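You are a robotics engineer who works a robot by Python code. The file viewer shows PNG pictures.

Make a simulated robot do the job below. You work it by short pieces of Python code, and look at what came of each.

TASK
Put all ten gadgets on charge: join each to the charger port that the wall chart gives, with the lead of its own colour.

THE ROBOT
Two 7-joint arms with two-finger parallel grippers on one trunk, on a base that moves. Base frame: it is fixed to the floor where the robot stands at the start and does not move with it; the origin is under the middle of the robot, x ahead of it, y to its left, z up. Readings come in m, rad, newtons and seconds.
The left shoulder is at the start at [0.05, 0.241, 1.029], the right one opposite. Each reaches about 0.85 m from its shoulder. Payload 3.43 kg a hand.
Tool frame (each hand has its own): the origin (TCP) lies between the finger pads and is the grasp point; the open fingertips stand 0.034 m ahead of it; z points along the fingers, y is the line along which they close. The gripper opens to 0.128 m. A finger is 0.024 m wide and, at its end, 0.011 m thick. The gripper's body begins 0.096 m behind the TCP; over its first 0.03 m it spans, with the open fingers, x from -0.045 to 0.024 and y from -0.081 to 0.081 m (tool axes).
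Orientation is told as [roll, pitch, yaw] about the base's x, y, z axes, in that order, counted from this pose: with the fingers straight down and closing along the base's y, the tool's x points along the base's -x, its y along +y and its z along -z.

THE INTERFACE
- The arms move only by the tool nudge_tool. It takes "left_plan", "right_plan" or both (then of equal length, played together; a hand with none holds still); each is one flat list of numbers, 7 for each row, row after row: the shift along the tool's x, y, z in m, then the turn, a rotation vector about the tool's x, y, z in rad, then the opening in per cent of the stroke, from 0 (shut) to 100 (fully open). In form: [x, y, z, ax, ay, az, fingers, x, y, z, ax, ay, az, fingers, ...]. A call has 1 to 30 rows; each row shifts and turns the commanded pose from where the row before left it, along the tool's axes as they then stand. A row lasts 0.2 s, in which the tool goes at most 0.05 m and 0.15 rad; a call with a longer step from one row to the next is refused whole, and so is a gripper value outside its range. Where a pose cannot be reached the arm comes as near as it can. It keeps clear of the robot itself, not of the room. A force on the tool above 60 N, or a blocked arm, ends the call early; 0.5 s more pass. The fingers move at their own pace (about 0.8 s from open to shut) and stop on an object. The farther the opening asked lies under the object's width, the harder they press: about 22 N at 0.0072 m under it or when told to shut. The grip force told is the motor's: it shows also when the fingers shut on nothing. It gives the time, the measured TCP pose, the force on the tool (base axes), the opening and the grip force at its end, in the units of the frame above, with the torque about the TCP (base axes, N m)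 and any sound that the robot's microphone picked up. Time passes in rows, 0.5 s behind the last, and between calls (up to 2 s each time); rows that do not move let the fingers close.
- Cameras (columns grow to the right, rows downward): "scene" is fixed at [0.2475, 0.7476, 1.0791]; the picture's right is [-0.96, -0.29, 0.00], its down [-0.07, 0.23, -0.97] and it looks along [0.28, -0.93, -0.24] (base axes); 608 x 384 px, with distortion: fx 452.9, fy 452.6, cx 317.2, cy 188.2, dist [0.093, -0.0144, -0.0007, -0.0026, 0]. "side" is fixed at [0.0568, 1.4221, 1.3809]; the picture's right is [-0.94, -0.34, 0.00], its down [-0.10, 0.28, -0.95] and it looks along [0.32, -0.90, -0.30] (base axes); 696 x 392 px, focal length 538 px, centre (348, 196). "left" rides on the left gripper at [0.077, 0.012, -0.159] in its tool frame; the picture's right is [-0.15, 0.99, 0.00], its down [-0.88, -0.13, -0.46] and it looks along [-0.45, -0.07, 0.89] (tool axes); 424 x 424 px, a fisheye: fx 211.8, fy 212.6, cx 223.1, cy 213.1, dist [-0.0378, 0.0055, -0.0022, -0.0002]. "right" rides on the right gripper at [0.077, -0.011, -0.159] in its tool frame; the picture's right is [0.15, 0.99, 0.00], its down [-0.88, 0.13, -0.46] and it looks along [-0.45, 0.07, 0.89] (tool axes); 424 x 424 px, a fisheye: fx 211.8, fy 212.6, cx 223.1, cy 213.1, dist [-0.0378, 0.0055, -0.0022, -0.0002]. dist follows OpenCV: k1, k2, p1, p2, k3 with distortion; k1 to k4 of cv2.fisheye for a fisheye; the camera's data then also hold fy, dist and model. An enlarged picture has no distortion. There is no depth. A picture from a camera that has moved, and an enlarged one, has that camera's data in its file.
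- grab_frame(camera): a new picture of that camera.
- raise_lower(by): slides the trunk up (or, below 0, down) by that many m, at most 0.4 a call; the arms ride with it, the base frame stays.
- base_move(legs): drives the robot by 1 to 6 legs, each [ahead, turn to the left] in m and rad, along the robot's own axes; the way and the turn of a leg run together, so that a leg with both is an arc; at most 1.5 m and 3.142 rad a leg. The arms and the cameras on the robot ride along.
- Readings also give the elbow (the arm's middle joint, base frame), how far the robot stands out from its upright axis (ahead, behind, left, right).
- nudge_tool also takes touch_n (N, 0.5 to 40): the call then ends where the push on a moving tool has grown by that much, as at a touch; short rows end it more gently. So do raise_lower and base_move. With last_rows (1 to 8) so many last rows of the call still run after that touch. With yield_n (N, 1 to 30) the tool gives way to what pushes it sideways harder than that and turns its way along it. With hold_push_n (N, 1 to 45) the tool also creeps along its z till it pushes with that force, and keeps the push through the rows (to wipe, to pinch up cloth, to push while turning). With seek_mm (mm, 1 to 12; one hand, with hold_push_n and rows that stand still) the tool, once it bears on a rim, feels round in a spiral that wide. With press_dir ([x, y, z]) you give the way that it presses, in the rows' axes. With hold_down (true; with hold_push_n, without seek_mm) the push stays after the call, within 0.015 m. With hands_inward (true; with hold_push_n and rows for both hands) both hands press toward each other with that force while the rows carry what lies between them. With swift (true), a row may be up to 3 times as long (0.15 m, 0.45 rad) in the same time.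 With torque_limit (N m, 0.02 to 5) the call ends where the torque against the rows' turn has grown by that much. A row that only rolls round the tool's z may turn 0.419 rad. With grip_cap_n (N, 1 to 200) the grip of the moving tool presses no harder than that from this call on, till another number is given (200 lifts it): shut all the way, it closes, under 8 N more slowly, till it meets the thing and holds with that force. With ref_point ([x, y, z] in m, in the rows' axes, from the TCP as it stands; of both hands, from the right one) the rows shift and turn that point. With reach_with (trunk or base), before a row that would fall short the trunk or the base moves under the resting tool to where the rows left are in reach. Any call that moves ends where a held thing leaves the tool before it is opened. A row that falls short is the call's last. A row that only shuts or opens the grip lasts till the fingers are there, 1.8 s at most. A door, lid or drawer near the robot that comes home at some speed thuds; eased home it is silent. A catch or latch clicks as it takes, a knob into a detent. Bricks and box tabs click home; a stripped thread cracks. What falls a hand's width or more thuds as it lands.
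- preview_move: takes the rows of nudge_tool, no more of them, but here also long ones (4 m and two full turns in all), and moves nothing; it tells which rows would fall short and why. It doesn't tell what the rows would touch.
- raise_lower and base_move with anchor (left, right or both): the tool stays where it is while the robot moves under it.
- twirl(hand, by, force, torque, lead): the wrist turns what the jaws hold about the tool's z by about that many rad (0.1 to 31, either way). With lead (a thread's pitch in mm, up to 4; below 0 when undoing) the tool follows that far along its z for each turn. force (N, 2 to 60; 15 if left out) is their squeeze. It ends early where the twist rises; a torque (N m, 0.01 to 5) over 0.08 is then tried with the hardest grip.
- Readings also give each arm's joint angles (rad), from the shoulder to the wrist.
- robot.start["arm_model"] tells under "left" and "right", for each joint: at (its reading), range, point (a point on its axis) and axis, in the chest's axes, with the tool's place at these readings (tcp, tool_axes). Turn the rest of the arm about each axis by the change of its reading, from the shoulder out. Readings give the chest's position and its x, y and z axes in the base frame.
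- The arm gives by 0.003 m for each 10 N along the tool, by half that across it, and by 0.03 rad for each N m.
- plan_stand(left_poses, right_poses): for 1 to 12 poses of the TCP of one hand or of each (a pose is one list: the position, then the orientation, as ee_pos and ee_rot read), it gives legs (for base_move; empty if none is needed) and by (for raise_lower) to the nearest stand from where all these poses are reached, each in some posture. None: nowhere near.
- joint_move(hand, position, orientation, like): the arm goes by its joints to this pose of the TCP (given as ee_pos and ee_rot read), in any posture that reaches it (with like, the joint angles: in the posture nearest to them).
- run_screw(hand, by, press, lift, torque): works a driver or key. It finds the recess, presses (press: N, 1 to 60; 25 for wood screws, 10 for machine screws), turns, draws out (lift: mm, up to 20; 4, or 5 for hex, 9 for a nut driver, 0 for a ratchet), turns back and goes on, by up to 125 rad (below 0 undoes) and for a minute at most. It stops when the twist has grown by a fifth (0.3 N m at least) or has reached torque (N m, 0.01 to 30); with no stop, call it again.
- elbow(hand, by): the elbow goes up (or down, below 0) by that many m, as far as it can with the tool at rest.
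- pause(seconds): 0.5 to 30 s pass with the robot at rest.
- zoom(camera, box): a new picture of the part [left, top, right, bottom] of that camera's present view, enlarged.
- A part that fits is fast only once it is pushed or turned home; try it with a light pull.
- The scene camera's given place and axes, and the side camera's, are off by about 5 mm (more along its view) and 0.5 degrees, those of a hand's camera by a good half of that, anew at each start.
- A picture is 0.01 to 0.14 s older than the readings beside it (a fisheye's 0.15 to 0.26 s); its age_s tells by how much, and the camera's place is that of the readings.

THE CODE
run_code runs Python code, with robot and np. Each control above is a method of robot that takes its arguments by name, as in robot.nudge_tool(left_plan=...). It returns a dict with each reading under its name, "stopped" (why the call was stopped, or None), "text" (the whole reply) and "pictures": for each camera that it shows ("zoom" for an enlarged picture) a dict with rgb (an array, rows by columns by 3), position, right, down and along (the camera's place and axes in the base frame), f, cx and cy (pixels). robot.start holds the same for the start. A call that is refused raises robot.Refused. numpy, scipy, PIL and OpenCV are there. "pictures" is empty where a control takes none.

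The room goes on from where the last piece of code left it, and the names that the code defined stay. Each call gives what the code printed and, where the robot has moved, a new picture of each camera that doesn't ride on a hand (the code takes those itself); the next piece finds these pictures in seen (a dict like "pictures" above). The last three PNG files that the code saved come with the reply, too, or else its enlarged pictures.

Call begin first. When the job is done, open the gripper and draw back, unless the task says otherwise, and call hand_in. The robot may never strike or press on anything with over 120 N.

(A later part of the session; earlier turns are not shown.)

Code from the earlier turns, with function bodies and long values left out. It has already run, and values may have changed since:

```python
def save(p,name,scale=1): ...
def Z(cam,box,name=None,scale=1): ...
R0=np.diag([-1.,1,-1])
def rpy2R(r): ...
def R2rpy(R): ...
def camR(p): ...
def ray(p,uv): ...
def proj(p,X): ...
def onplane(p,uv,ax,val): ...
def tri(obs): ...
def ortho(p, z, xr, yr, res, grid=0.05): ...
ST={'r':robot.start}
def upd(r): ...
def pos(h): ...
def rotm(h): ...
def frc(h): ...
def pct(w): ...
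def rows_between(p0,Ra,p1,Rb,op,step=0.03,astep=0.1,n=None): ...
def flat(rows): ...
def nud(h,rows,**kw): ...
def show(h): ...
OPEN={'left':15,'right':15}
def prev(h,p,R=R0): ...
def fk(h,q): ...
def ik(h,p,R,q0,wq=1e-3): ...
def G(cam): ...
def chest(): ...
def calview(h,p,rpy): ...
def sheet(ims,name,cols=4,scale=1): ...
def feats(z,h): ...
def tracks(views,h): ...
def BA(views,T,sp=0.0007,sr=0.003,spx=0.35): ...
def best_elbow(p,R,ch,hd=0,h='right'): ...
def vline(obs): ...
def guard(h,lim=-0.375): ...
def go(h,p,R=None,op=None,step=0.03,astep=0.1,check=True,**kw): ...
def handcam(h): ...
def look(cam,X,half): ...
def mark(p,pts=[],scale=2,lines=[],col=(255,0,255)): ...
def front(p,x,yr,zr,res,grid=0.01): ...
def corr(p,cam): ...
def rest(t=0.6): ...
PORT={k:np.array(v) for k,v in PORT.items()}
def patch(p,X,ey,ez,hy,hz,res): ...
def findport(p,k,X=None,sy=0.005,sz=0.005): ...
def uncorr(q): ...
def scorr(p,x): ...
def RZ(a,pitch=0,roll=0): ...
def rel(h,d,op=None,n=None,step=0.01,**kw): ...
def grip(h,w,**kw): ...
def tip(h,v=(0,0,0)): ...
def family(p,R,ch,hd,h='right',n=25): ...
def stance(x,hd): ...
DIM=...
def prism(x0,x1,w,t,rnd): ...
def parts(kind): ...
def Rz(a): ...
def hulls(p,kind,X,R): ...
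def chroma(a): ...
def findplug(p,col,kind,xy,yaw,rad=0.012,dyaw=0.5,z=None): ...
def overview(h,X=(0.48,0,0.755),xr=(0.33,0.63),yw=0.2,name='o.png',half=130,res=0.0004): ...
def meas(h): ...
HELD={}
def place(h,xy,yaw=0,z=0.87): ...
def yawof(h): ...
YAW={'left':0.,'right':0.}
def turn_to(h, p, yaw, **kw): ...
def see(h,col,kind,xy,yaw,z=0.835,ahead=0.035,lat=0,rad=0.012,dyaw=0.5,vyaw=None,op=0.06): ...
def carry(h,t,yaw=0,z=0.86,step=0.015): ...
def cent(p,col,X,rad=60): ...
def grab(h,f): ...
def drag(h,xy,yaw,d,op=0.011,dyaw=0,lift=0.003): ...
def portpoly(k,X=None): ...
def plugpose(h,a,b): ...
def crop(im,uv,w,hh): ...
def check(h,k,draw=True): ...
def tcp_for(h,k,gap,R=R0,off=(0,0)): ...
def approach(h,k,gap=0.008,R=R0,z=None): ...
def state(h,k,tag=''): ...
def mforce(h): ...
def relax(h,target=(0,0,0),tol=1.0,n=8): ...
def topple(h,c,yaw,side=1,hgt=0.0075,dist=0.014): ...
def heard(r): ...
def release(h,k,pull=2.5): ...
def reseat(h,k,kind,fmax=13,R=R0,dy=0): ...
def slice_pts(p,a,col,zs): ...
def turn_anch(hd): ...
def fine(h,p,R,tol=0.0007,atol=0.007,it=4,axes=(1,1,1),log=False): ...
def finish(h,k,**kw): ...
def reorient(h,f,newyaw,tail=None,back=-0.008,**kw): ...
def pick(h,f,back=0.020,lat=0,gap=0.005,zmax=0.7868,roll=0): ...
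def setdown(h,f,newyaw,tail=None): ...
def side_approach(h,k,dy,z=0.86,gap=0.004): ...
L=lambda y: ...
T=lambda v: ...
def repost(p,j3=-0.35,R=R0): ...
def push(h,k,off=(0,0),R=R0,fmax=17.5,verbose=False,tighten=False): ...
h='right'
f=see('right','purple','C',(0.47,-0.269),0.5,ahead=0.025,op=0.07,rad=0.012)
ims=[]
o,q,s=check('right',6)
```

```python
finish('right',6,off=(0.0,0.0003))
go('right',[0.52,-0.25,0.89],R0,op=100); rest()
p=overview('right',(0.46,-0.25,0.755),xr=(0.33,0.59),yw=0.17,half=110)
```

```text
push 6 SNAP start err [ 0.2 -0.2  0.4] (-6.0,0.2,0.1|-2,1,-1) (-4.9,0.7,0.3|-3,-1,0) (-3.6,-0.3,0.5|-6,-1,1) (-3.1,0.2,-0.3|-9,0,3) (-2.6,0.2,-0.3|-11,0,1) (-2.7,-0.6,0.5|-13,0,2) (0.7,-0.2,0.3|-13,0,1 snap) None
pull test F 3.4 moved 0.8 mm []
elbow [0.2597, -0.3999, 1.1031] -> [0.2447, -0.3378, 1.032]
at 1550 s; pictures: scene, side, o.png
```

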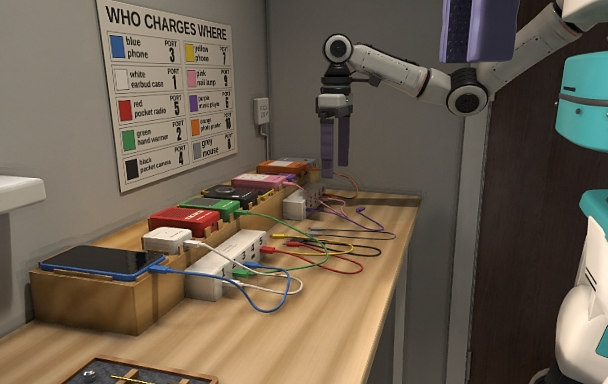

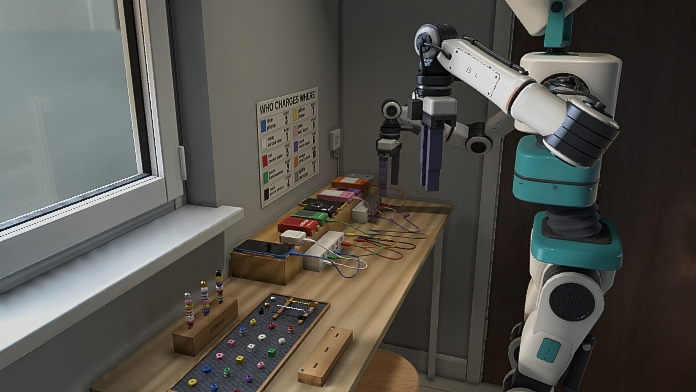

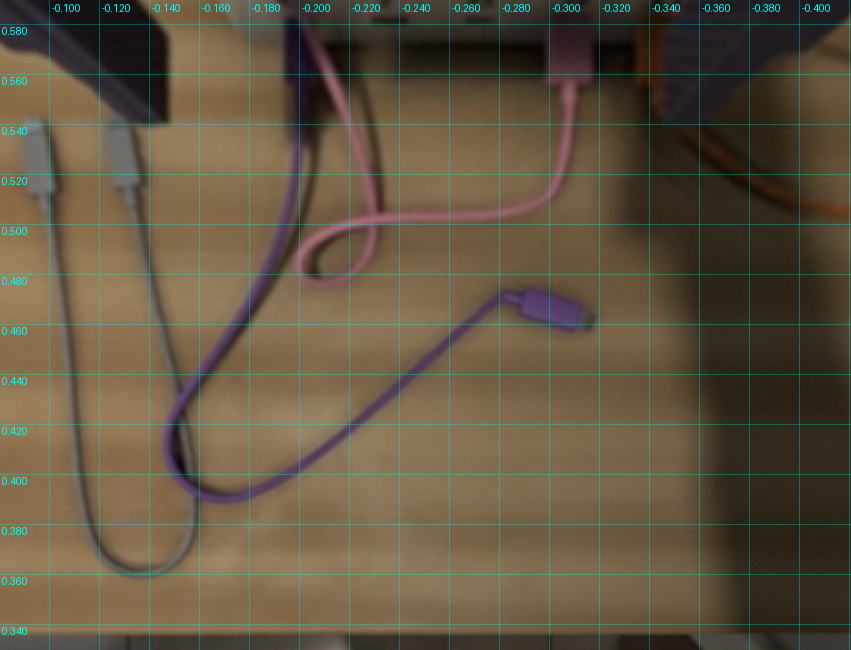

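```python
def shift_anch(x):
    r=upd(robot.base_move(legs=[[float(x-chest()[0][0]),0]],anchor='right')); print(r['stopped'],r['chest position'],r['right_elbow'])
f=see('right','purple','C',(0.466,-0.301),-1.83,ahead=0.015,op=0.07,rad=0.012)
pick('right',f,back=0.0195)
turn_to('right',(0.48,-0.285,0.85),-1.0,step=0.008); turn_to('right',(0.55,-0.275,0.87),0,step=0.008)
shift_anch(0.008)
approach('right','purple',z=0.87)
o,q,s=check('right','purple'); sheet(o+[f['im']],'f.png',3); save(look('scene',[0.52,-0.23,0.79],65),'z.png')
```

```text
elbow [0.196, -0.3779, 1.0085] -> [0.196, -0.3779, 1.0085]
elbow [0.1949, -0.3788, 1.006] -> [0.1949, -0.3788, 1.006]
elbow [0.1793, -0.3971, 1.009] -> [0.1775, -0.3313, 0.9717]
see purple C [ 0.4639 -0.3099  0.7535] yaw -1.87 s 0.83
down [ 0.4702 -0.2908  0.7839] err [0.0006 0.0004] touch
grip w 0.0112 o [-0.0201  0.      0.0308]
None [0.0076, 0.0002, 1.2272] [0.2688, -0.3671, 1.0411]
shoulder-port mm [-14.    0.    0.2]
at 1586 s; pictures: scene, side, f.png, z.png
```

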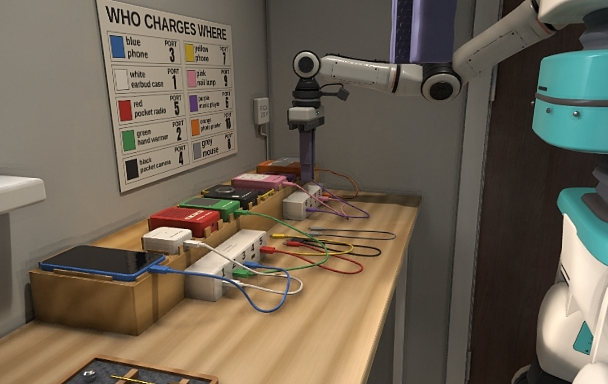

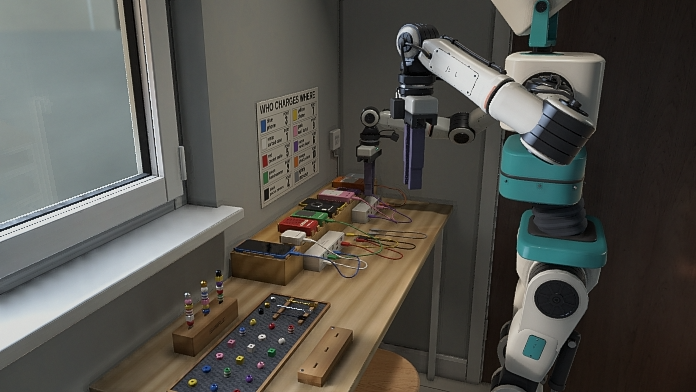

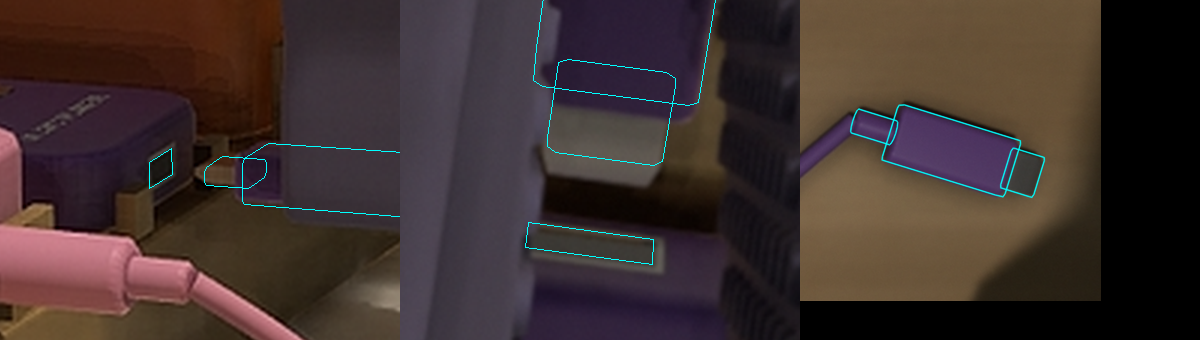

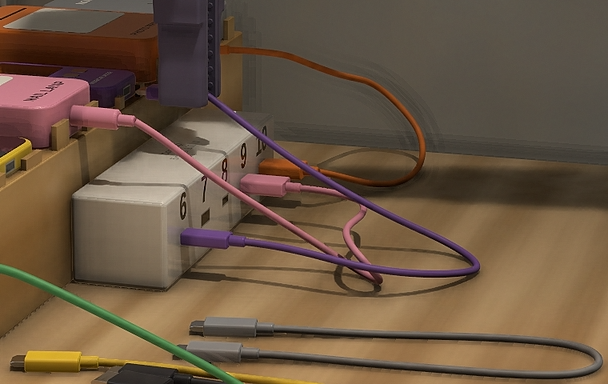

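```python
HELD['right']['o'][0]-=0.0012
finish('right','purple',off=(0.0004,0.0003))
go('right',[0.55,-0.22,0.91],R0,op=100); rest()
p=overview('right',(0.48,-0.22,0.755),xr=(0.33,0.63),yw=0.22,half=120)
```

```text
push purple SNAP start err [0.5 0.3 0.3] (-6.8,-1.9,0.1|-2,-0,-0) (-5.9,-0.1,-0.4|-4,-1,0) (-4.4,-0.3,-0.2|-7,0,1) (-4.4,-0.4,0.1|-10,-0,1) (-3.2,0.0,-0.5|-11,-1,2) (-3.2,0.0,-0.6|-12,0,3) (0.4,-0.1,-0.0|-9,-0,0 snap) None
pull test F 2.5 moved -0.6 mm []
at 1611 s; pictures: scene, side, o.png
```

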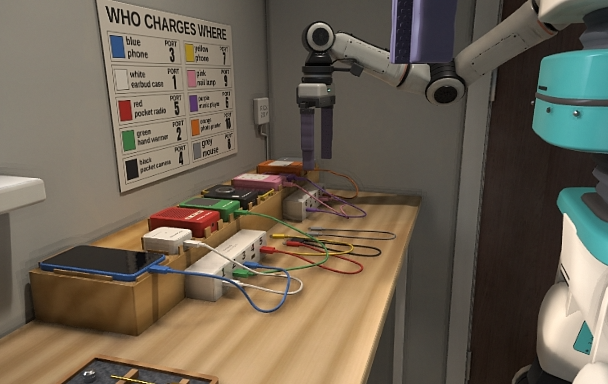

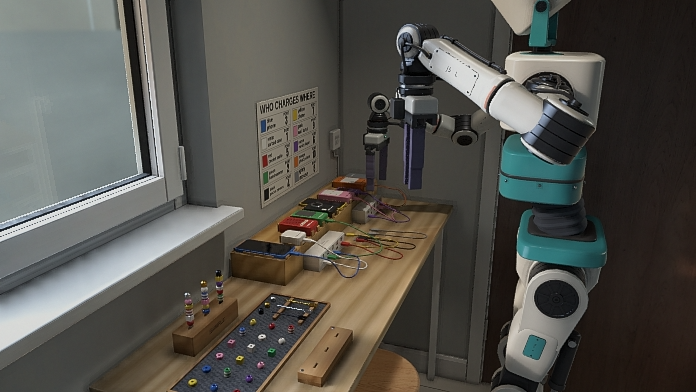

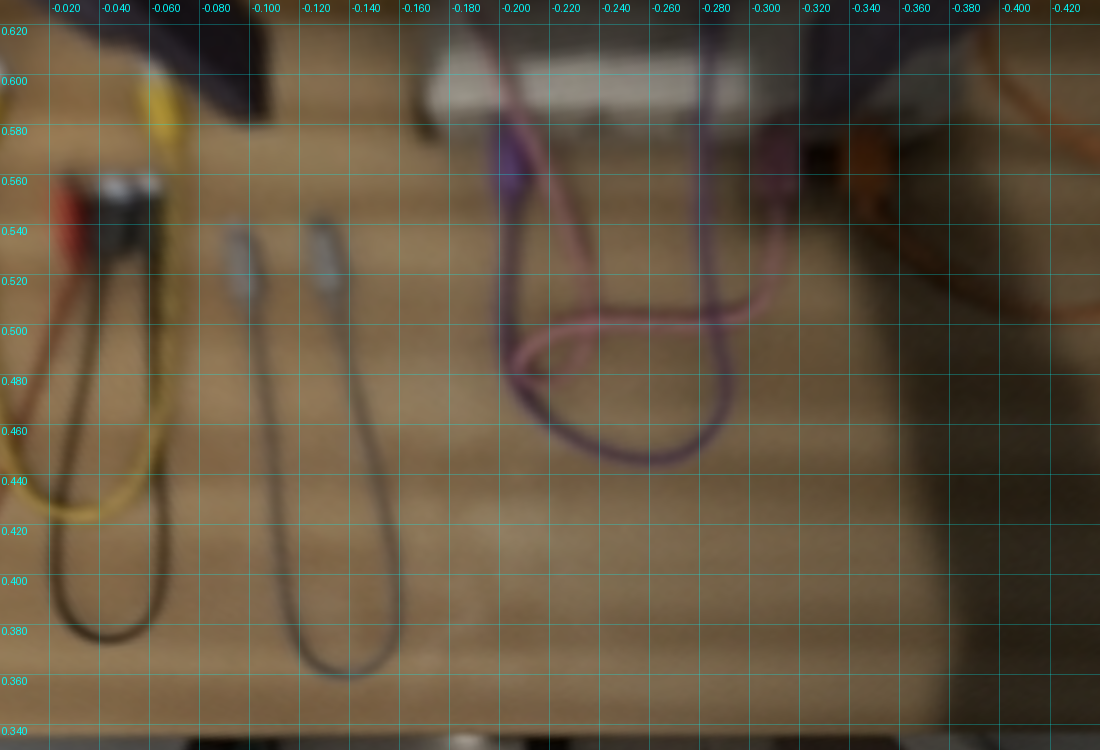

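```python
f=see('right','grey','C',(0.525,-0.130),0.15,ahead=0.02,op=0.08,rad=0.010)
pick('right',f,back=0.021)
for p in [(0.515,-0.13,0.88),(0.52,-0.13,0.96),(0.52,-0.13,1.05),(0.51,-0.13,1.15)]:
    go('right',p,R0,step=0.012); print(ST['r']['right_elbow'])
YAW['right']=0; shift_anch(-0.085)
go('right',(0.51,-0.22,1.15),R0,step=0.01); shift_anch(-0.10); go('right',(0.515,-0.32,1.125),R0,step=0.008); rest(2.5); show('right')
sheet([f['im'],look('right',[0.44,-0.31,0.78],36),look('scene',[0.44,-0.31,0.78],51)],'f.png',3)
```

```text
see grey C [ 0.538  -0.1273  0.7535] yaw 0.19 s 0.89
down [ 0.5185 -0.1321  0.784 ] err [ 0.0012 -0.0008] touch
grip w 0.0108 o [-0.0199  0.      0.0308]
[0.2915, -0.306, 1.0308]
[0.3197, -0.3255, 1.0942]
[0.3434, -0.3494, 1.176]
[0.3429, -0.3509, 1.2755]
None [-0.0855, 0.0016, 1.2289] [0.2642, -0.2753, 1.2886]
None [-0.0983, 0.0004, 1.2286] [0.2437, -0.3157, 1.2855]
right p [ 0.5132 -0.3194  1.1254] rpy [-0.004  0.001 -0.002] F [ 0.1  0.2 -0.2] w 0.0108 g 22.1 elb [0.2298, -0.3642, 1.2737] stop None
at 1649 s; pictures: scene, side, f.png
```

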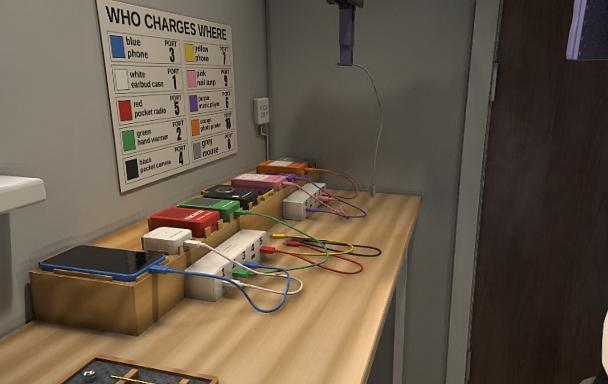

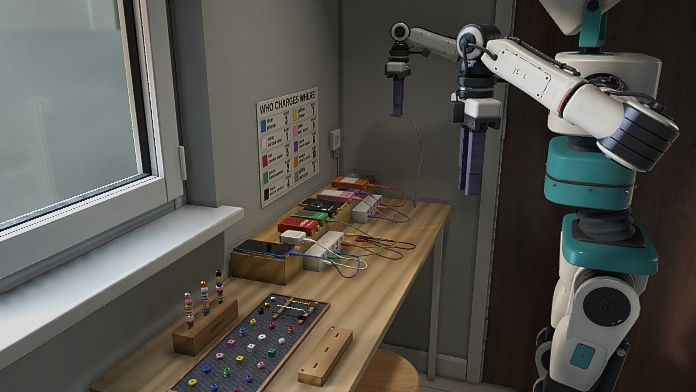

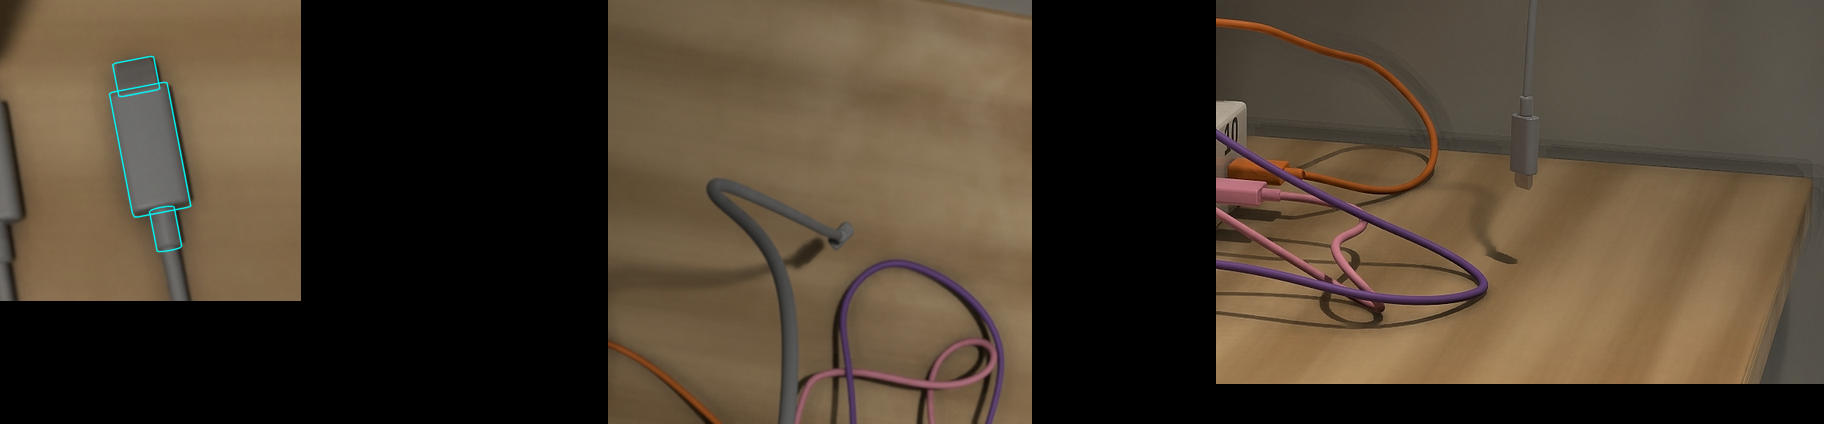

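```python
import inspect
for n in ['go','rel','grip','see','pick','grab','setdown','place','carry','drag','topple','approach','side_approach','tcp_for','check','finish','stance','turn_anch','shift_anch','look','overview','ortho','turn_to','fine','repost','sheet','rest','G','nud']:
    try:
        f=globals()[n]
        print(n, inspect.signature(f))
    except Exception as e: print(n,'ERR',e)
print(pos('right'), YAW, OPEN, HELD)
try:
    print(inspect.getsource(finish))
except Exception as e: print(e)
```

```text
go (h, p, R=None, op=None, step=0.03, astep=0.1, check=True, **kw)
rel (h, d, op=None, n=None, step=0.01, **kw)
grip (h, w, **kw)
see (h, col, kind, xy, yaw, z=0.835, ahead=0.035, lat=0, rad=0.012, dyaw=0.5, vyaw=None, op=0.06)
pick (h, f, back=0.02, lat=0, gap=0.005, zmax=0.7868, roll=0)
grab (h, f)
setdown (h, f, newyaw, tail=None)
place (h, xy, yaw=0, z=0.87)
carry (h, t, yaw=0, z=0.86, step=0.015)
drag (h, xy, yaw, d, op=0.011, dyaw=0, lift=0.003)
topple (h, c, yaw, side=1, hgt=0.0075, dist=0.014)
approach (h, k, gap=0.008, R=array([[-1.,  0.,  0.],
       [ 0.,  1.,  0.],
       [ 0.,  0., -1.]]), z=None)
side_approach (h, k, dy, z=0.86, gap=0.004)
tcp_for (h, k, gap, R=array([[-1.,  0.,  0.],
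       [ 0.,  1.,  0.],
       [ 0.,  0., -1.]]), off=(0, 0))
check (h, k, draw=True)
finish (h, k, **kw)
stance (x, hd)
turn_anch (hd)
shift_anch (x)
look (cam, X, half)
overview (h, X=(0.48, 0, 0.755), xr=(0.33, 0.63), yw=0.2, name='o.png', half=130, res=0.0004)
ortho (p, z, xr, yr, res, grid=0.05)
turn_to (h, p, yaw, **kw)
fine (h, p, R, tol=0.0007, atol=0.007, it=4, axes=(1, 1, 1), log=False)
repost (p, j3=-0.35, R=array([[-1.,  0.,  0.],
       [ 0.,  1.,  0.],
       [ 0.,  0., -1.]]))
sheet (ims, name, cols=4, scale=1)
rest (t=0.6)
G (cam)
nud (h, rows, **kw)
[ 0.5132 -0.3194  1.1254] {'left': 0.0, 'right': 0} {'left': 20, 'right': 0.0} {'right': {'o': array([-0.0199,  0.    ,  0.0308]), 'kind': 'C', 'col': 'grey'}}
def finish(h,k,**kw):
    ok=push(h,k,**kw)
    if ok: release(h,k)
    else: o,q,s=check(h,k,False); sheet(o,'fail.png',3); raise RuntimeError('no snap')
at 1649 s; pictures: none, as the robot has not moved
```

```python
a=look('scene',(0.46,-0.3,0.85),110)
b=look('side',(0.46,-0.3,0.85),70)
c=G('right')
print(type(a), type(c))
sheet([a['rgb'] if isinstance(a,dict) else a, b['rgb'] if isinstance(b,dict) else b, c['rgb']],'s.png',3)
```

```text
<class 'dict'> <class 'dict'>
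at 1651 s; pictures: none, as the robot has not moved
```

View /tmp/s.png

```text
The path /tmp/s.png does not exist. Please provide a valid path.
```

View /workdir/runs/start0/s.png

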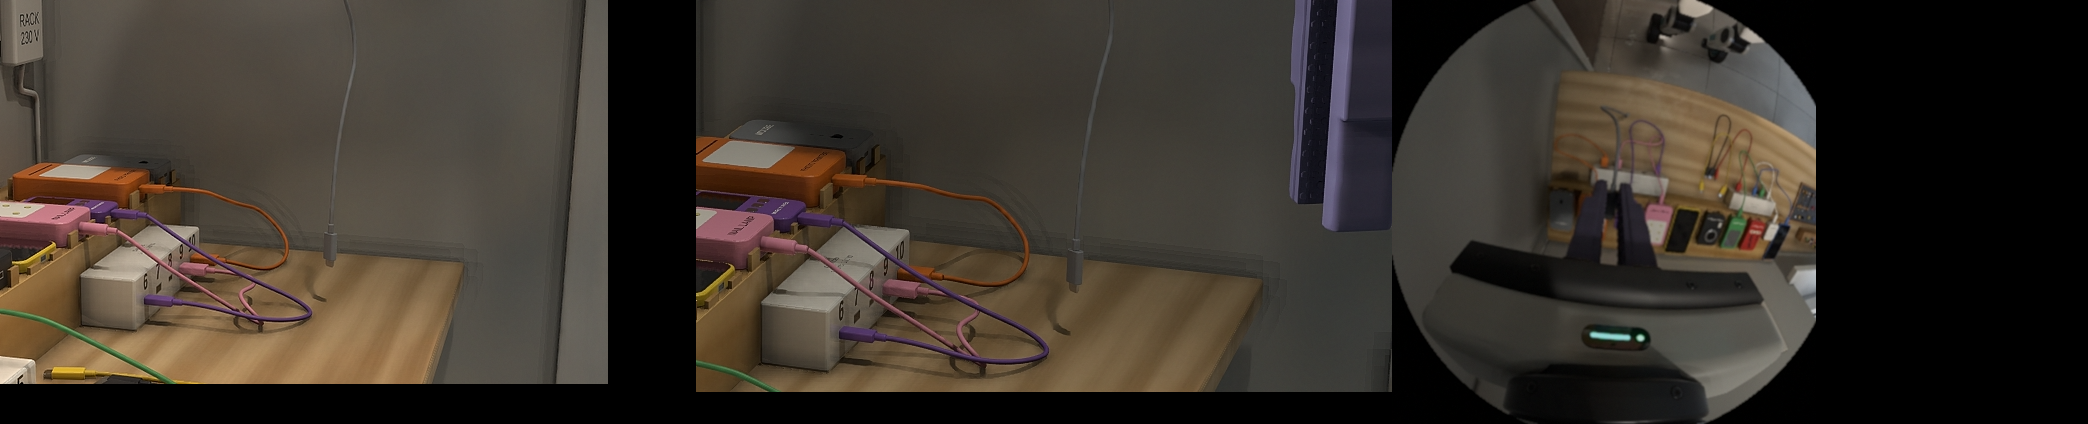

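```python
h='right'
ims=[]
go(h,[0.503,-0.34,1.12],R0,step=0.008); rest(1.0)
go(h,[0.503,-0.34,1.088],R0,step=0.006); rest(0.4); ims.append(look('scene',(0.45,-0.33,0.83),90))
go(h,[0.475,-0.38,1.065],R0,step=0.006); rest(0.4); ims.append(look('scene',(0.45,-0.33,0.83),90))
go(h,[0.465,-0.395,1.035],R0,step=0.006); rest(0.4); ims.append(look('scene',(0.45,-0.33,0.83),90))
ims.append(look(h,(0.44,-0.35,0.76),70))
show(h); sheet(ims,'s.png',2)
```

```text
elbow [0.2222, -0.3884, 1.266] -> [0.2203, -0.3824, 1.261]
elbow [0.2209, -0.3884, 1.2448] -> [0.2269, -0.3773, 1.2098]
Traceback (most recent call last):
  File "code111", line 5, in <module>
    go(h,[0.503,-0.34,1.088],R0,step=0.006); rest(0.4); ims.append(look('scene',(0.45,-0.33,0.83),90))
                                             ~~~~^^^^^
  File "code24", line 13, in rest
    def rest(t=0.6): return upd(robot.pause(seconds=t))
                                ~~~~~~~~~~~^^^^^^^^^^^
Refused: 0.4 is not a number from 0.5 to 30
at 1659 s; pictures: scene, side
```

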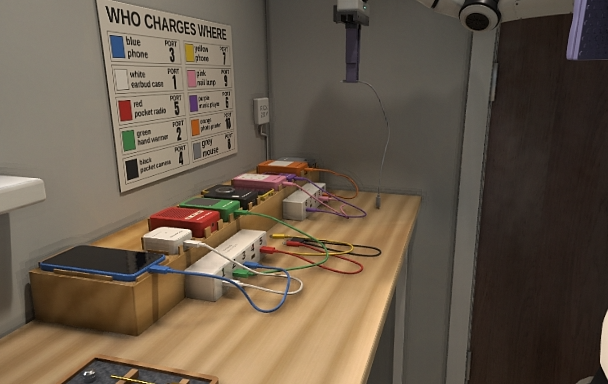

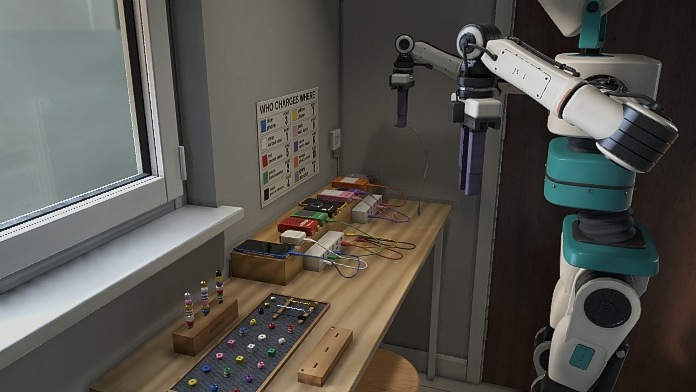

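```python
ims=[look('scene',(0.45,-0.33,0.83),90)]
go(h,[0.48,-0.38,1.065],R0,step=0.006); rest(0.5); ims.append(look('scene',(0.45,-0.33,0.83),90))
go(h,[0.475,-0.395,1.035],R0,step=0.006); rest(0.5); ims.append(look('scene',(0.45,-0.33,0.83),90))
ims.append(look(h,(0.44,-0.35,0.76),70))
show(h); sheet(ims,'s.png',2)
```

```text
elbow [0.1989, -0.4237, 1.2032] -> [0.1987, -0.413, 1.1897]
elbow [0.1889, -0.4346, 1.1832] -> [0.1958, -0.4149, 1.1607]
right p [ 0.4753 -0.3969  1.0349] rpy [ 0.005 -0.002 -0.003] F [-1.  -0.1 -0.3] w 0.0108 g 22.4 elb [0.1958, -0.4149, 1.1607] stop None
at 1669 s; pictures: scene, side, s.png
```

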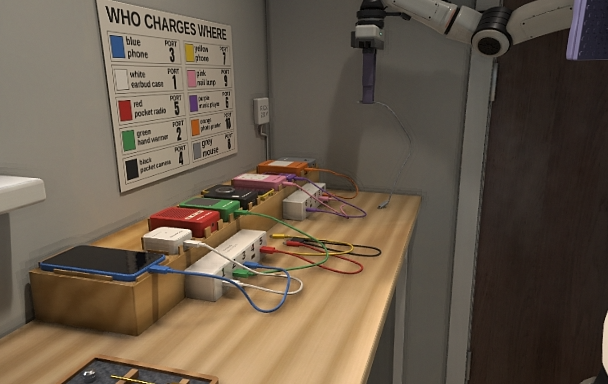

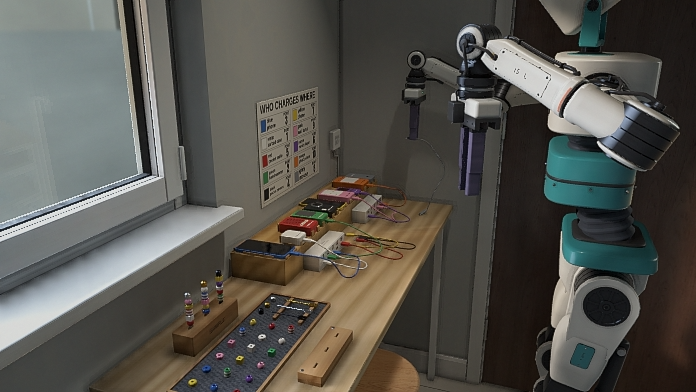

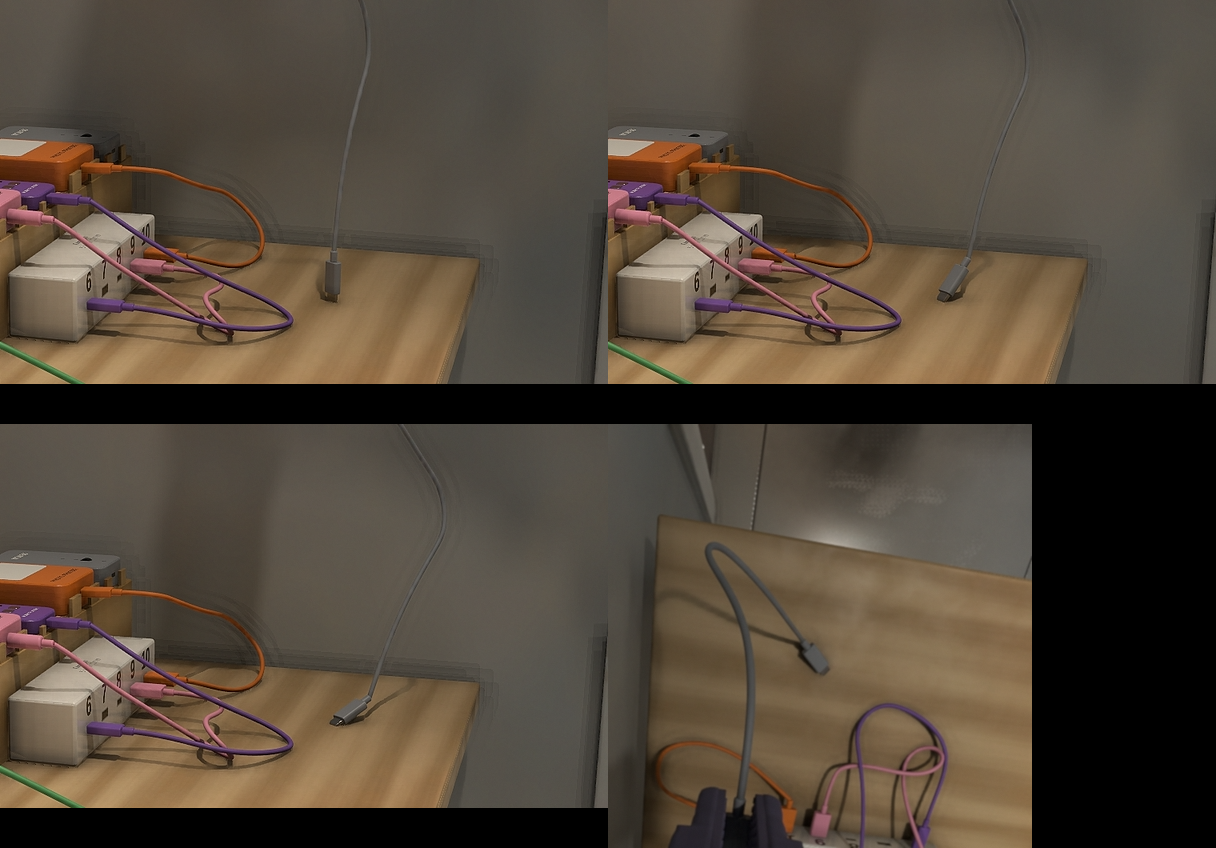

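```python
ims=[]
go(h,[0.485,-0.39,0.98],R0,step=0.008); rest(0.5); ims.append(look('scene',(0.45,-0.33,0.83),90)); show(h)
go(h,[0.51,-0.39,0.92],R0,step=0.008); rest(0.5); ims.append(look('scene',(0.45,-0.33,0.83),90))
ims.append(look(h,(0.44,-0.35,0.76),90))
show(h); sheet(ims,'s.png',3)
```

```text
elbow [0.1913, -0.4091, 1.1438] -> [0.2062, -0.3595, 1.106]
right p [ 0.4848 -0.3893  0.9783] rpy [-0.001  0.     0.007] F [-0.7  0.6  0.2] w 0.0108 g 21.7 elb [0.2062, -0.3595, 1.106] stop None
right p [ 0.508  -0.3904  0.9219] rpy [-0.003 -0.001 -0.004] F [ 0.3 -0.1  0. ] w 0.0108 g 21.4 elb [0.215, -0.3454, 1.1137] stop None
at 1678 s; pictures: scene, side, s.png
```

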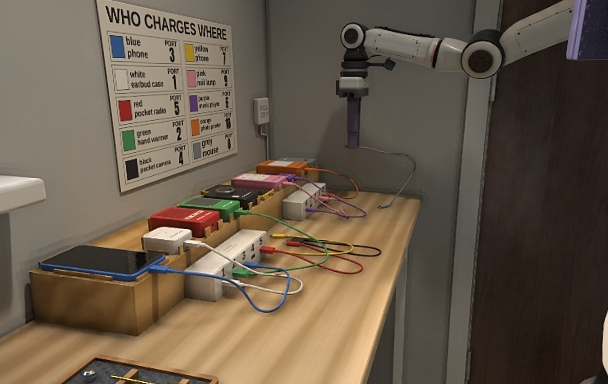

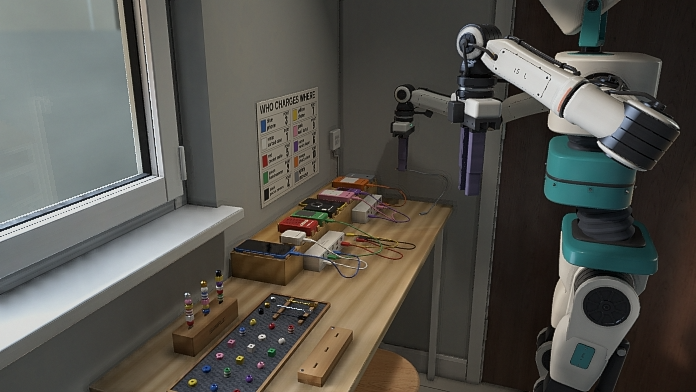

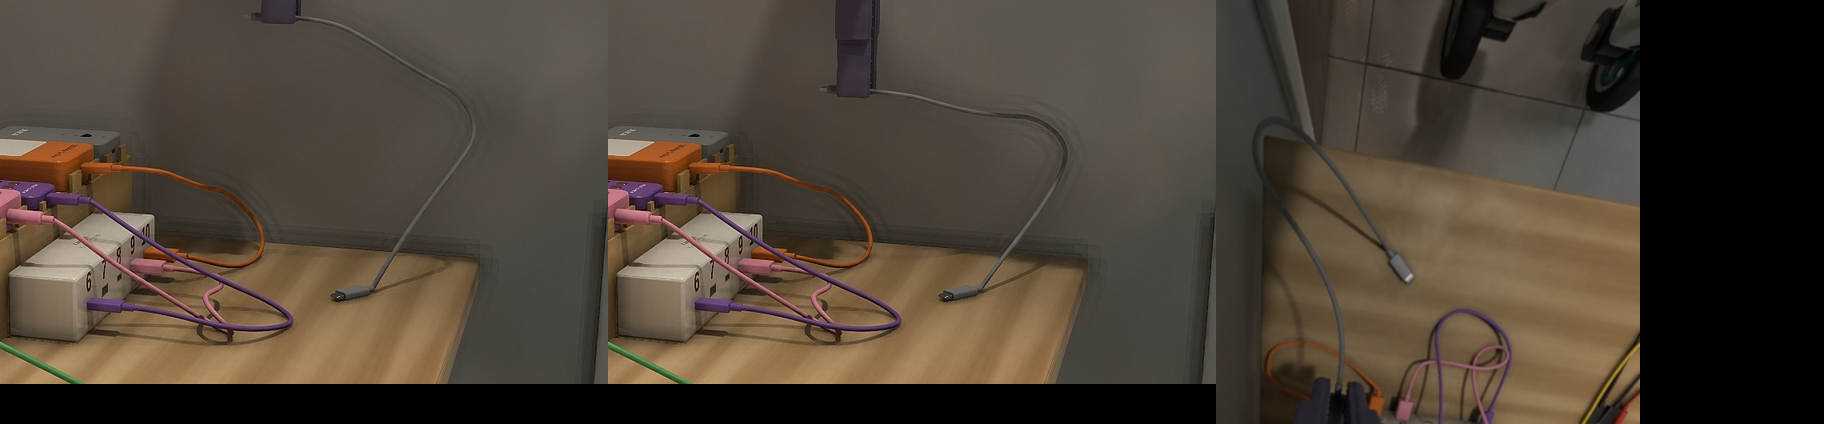

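```python
print(tcp_for(h,'grey',0.008), DIM)
go(h,[0.55,-0.39,0.905],R0,step=0.008); show(h)
shift_anch(-0.045); guard(h)
go(h,[0.58,-0.395,0.895],R0,step=0.008); show(h)
shift_anch(0.005); guard(h); show(h)
ims=[look('scene',(0.52,-0.36,0.83),90),look(h,(0.5,-0.37,0.78),110)]
sheet(ims,'s.png',3)
```

```text
[ 0.5936 -0.4269  0.8618] {'A': {'w': 0.016, 't': 0.008, 'nw': 0.012, 'nt': 0.0045, 'nl': 0.009}, 'C': {'w': 0.0116, 't': 0.0065, 'nw': 0.0083, 'nt': 0.0026, 'nl': 0.0065}, 'B': {'w': 0.0096, 't': 0.0096, 'nw': 0.0055, 'nt': 0.0055, 'nl': 0.009}}
Traceback (most recent call last):
  File "code114", line 3, in <module>
    go(h,[0.55,-0.39,0.905],R0,step=0.008); show(h)
    ~~^^^^^^^^^^^^^^^^^^^^^^^^^^^^^^^^^^^^
  File "code22", line 16, in go
    if 'every row is in reach' not in t: raise RuntimeError(t)
                                         ^^^^^^^^^^^^^^^^^^^^^
RuntimeError: right hand would fall short: row 5, 6 (row 5: the arm is stretched; short by 0.007 m and 0.0 rad; no clear posture reaches the last pose from here; it does with the base 0.1 m ahead and 0.0 to the left; it does with the tool turned by [0.0, -0.524, 0.0] rad about the base axes; with reach_with the robot looks for a place from which the rows are in reach)
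at 1680 s; pictures: scene, side
```

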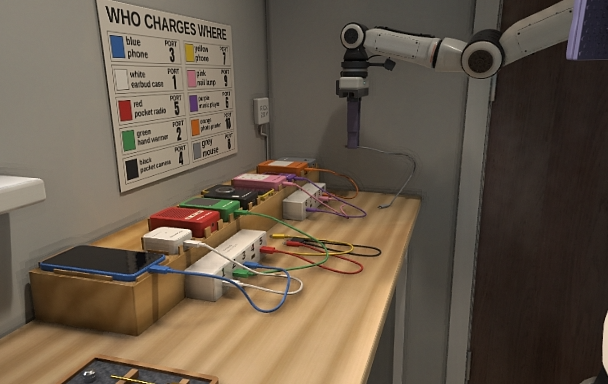

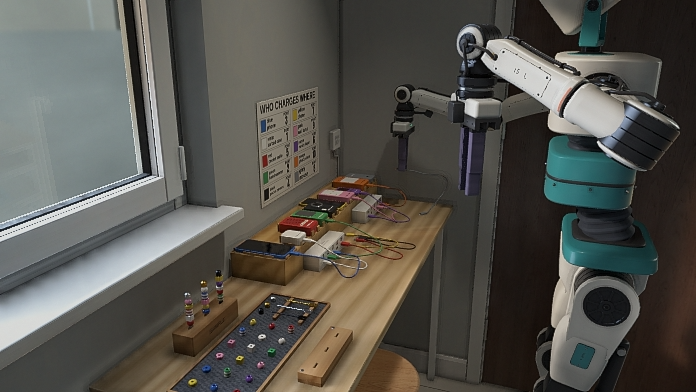

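```python
shift_anch(-0.05); guard(h)
go(h,[0.55,-0.39,0.905],R0,step=0.008); show(h)
shift_anch(0.005); guard(h); show(h)
go(h,[0.585,-0.40,0.895],R0,step=0.008); show(h)
ims=[look('scene',(0.52,-0.36,0.83),90),look(h,(0.5,-0.37,0.78),110)]
sheet(ims,'s.png',3)
```

```text
None [-0.0502, 0.0013, 1.23] [0.2255, -0.3694, 1.0589]
right p [ 0.5492 -0.3886  0.9031] rpy [-0.003 -0.001 -0.002] F [ 0.8  0.3 -0.7] w 0.0108 g 21.8 elb [0.2543, -0.3508, 1.092] stop None
None [0.005, -0.0006, 1.2305] [0.2664, -0.3728, 1.0434]
right p [ 0.5494 -0.3905  0.9051] rpy [-0.003 -0.001 -0.004] F [-0.3 -0.3  0.2] w 0.0108 g 22.1 elb [0.2664, -0.3728, 1.0434] stop None
right p [ 0.5849 -0.3994  0.8949] rpy [-0.003 -0.001 -0.002] F [-0.1 -0.1 -0.7] w 0.0108 g 22.2 elb [0.2916, -0.3623, 1.0742] stop None
at 1689 s; pictures: scene, side, s.png
```

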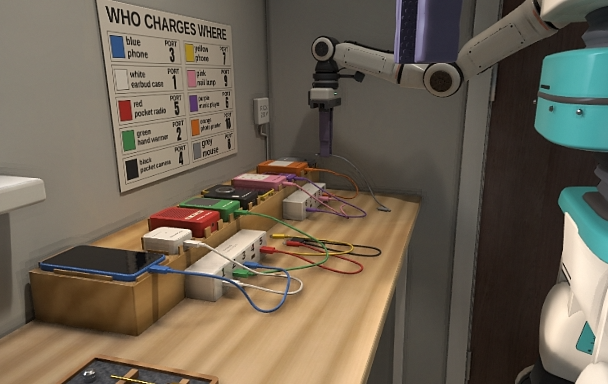

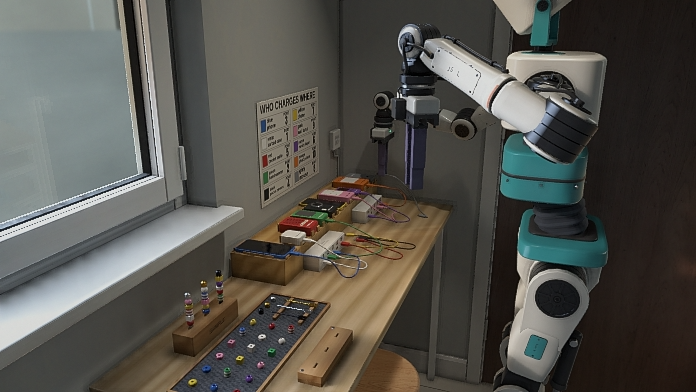

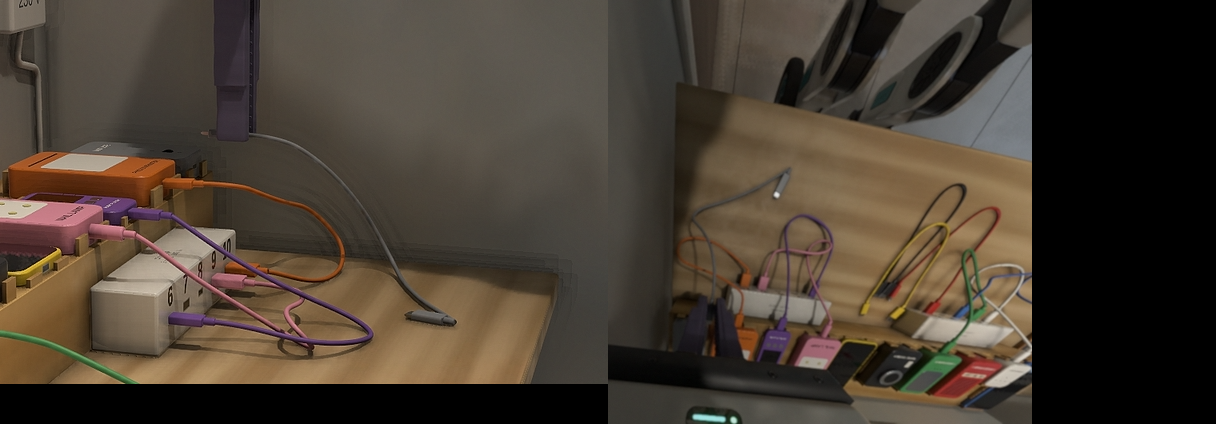

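```python
t=tcp_for(h,'grey',0.008)
r=go(h,[t[0]-0.002,t[1]+0.004,0.89],R0,step=0.004,touch_n=4); show(h)
r=go(h,t,R0,step=0.004,touch_n=4); show(h)
a,e=fine(h,t,R0,tol=0.0005,atol=0.005); show(h)
o,q,s=check(h,'grey'); o2,_,_=check(h,'grey',False); sheet(o+o2,'c.png',2)
```

```text
right p [ 0.5927 -0.4222  0.8894] rpy [-0.002  0.     0.007] F [ 0.5 -0.4 -0.4] w 0.0108 g 22.1 elb [0.2976, -0.3672, 1.0893] stop None
right p [ 0.593  -0.4281  0.8617] rpy [0.003 0.003 0.   ] F [-0.1  0.   0.7] w 0.0108 g 22.0 elb [0.2991, -0.3653, 1.0891] stop None
right p [ 0.5933 -0.4273  0.8611] rpy [0.004 0.003 0.   ] F [-0.4  0.1  0.1] w 0.0108 g 22.2 elb [0.3009, -0.3621, 1.0907] stop None
shoulder-port mm [-15.1  -0.3  -0.5]
shoulder-port mm [-15.1  -0.3  -0.5]
at 1697 s; pictures: scene, side, c.png
```

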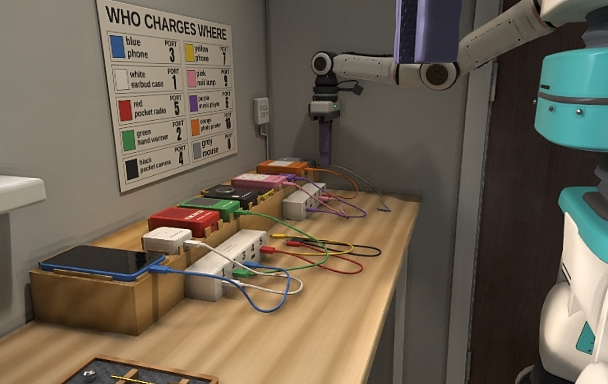

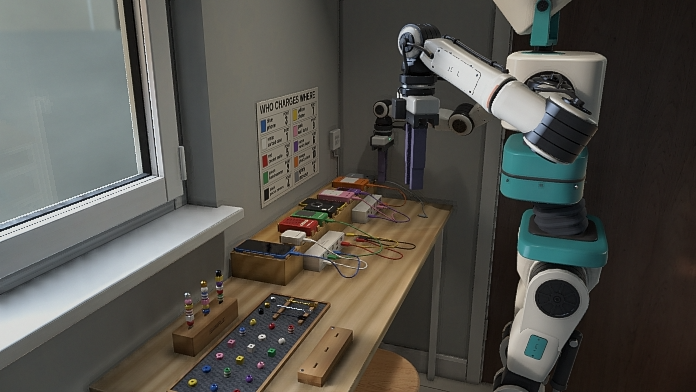

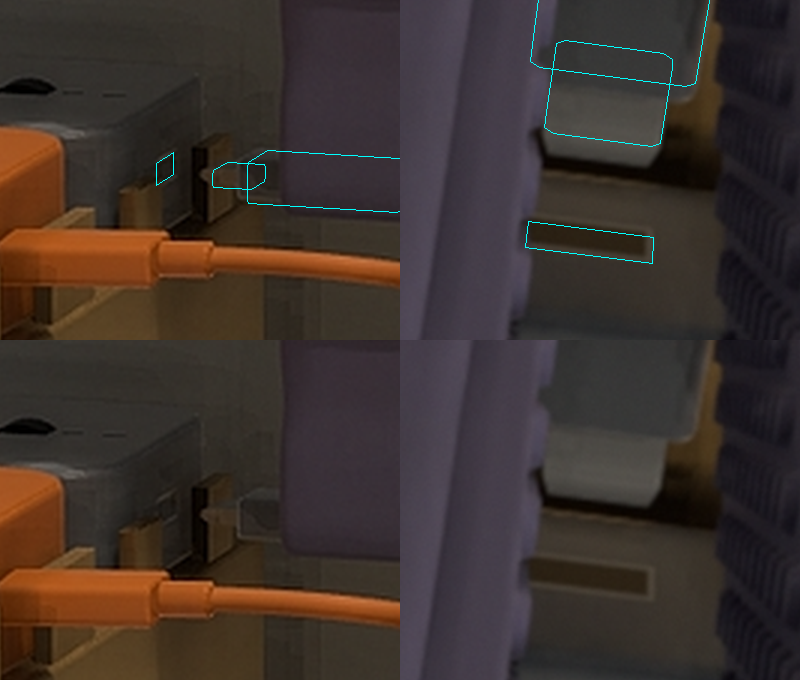

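```python
HELD[h]['o'][0]=-0.0214
finish(h,'grey')
show(h)
go(h,[0.55,-0.39,0.93],R0,step=0.015)
p=overview(h,X=(0.46,-0.33,0.755),xr=(0.33,0.63),yw=0.17,half=110)
sheet([look('scene',(0.52,-0.36,0.80),70),look('scene',PORT['grey'],51)],'s.png',2)
```

```text
push grey SNAP start err [-0.1  0.2 -0. ] (-4.7,-0.3,-0.4|-3,0,-1) (-4.7,-0.5,-0.8|-5,0,1) (-4.4,-1.1,-0.4|-8,0,-1) (-4.0,-0.9,-0.2|-9,-1,0) (-4.0,-1.4,-0.5|-10,2,1) (-3.4,-0.8,0.2|-12,2,2) (-2.2,-1.6,-0.9|-15,3,3) (1.0,-1.5,-0.1|-12,1,2 snap) None
pull test F 3.4 moved -0.8 mm []
right p [ 0.6    -0.4285  0.9283] rpy [ 0.005 -0.002 -0.004] F [-0.4  0.9  0.6] w 0.0159 g 0.0 elb [0.3074, -0.3675, 1.1103] stop None
at 1728 s; pictures: scene, side, o.png, s.png
```

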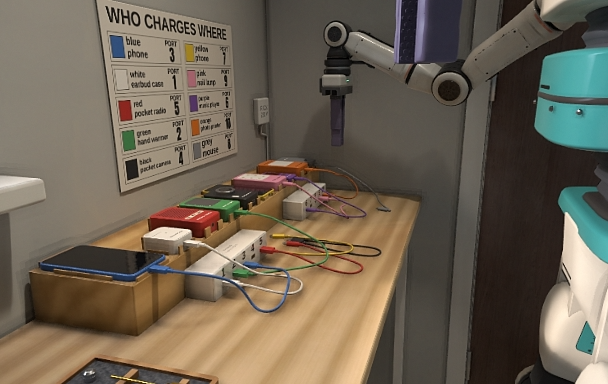

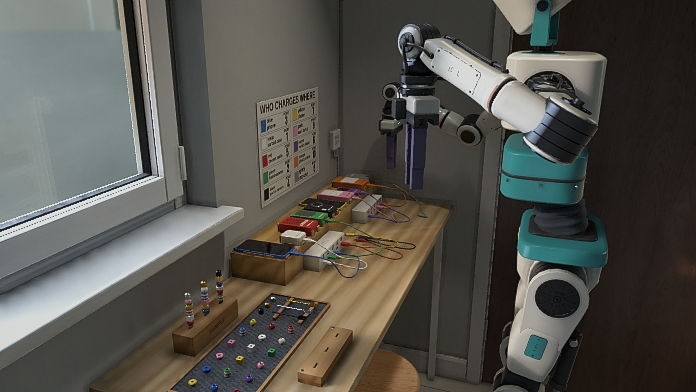

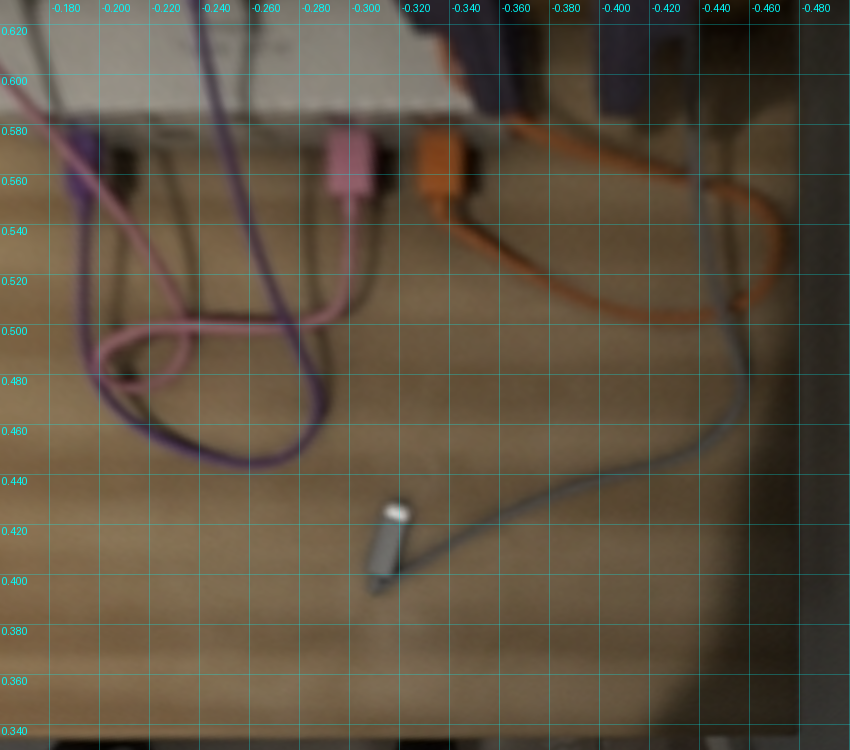

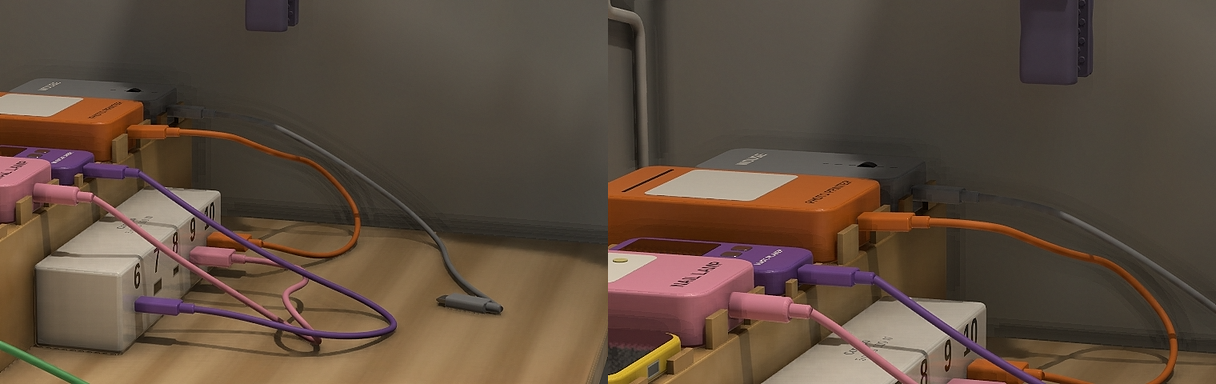

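```python
go(h,[0.50,-0.33,0.90],R0,step=0.02)
f=see(h,'grey','C',(0.411,-0.315),-0.3,ahead=0.04,op=0.05,rad=0.012,dyaw=0.5)
s=look('scene',(0.41,-0.315,0.755),51); sd=look('side',(0.41,-0.315,0.755),58)
sheet([f['im'],f['p'],s,sd],'s.png',2); show(h)
```

```text
elbow [0.2366, -0.3864, 1.0286] -> [0.2366, -0.3864, 1.0286]
elbow [0.2284, -0.3891, 1.0223] -> [0.2284, -0.3891, 1.0223]
elbow [0.1873, -0.4124, 1.0058] -> [0.1873, -0.4124, 1.0058]
elbow [0.1746, -0.4284, 1.013] -> [0.1696, -0.3558, 0.9678]
see grey C [ 0.4251 -0.3173  0.7535] yaw -0.30 s 0.82
right p [ 0.4488 -0.3261  0.8348] rpy [ 0.004 -0.004 -0.303] F [-0.1 -0.6 -0.5] w 0.05 g 0.1 elb [0.1691, -0.3607, 0.9666] stop None
at 1737 s; pictures: scene, side, s.png
```

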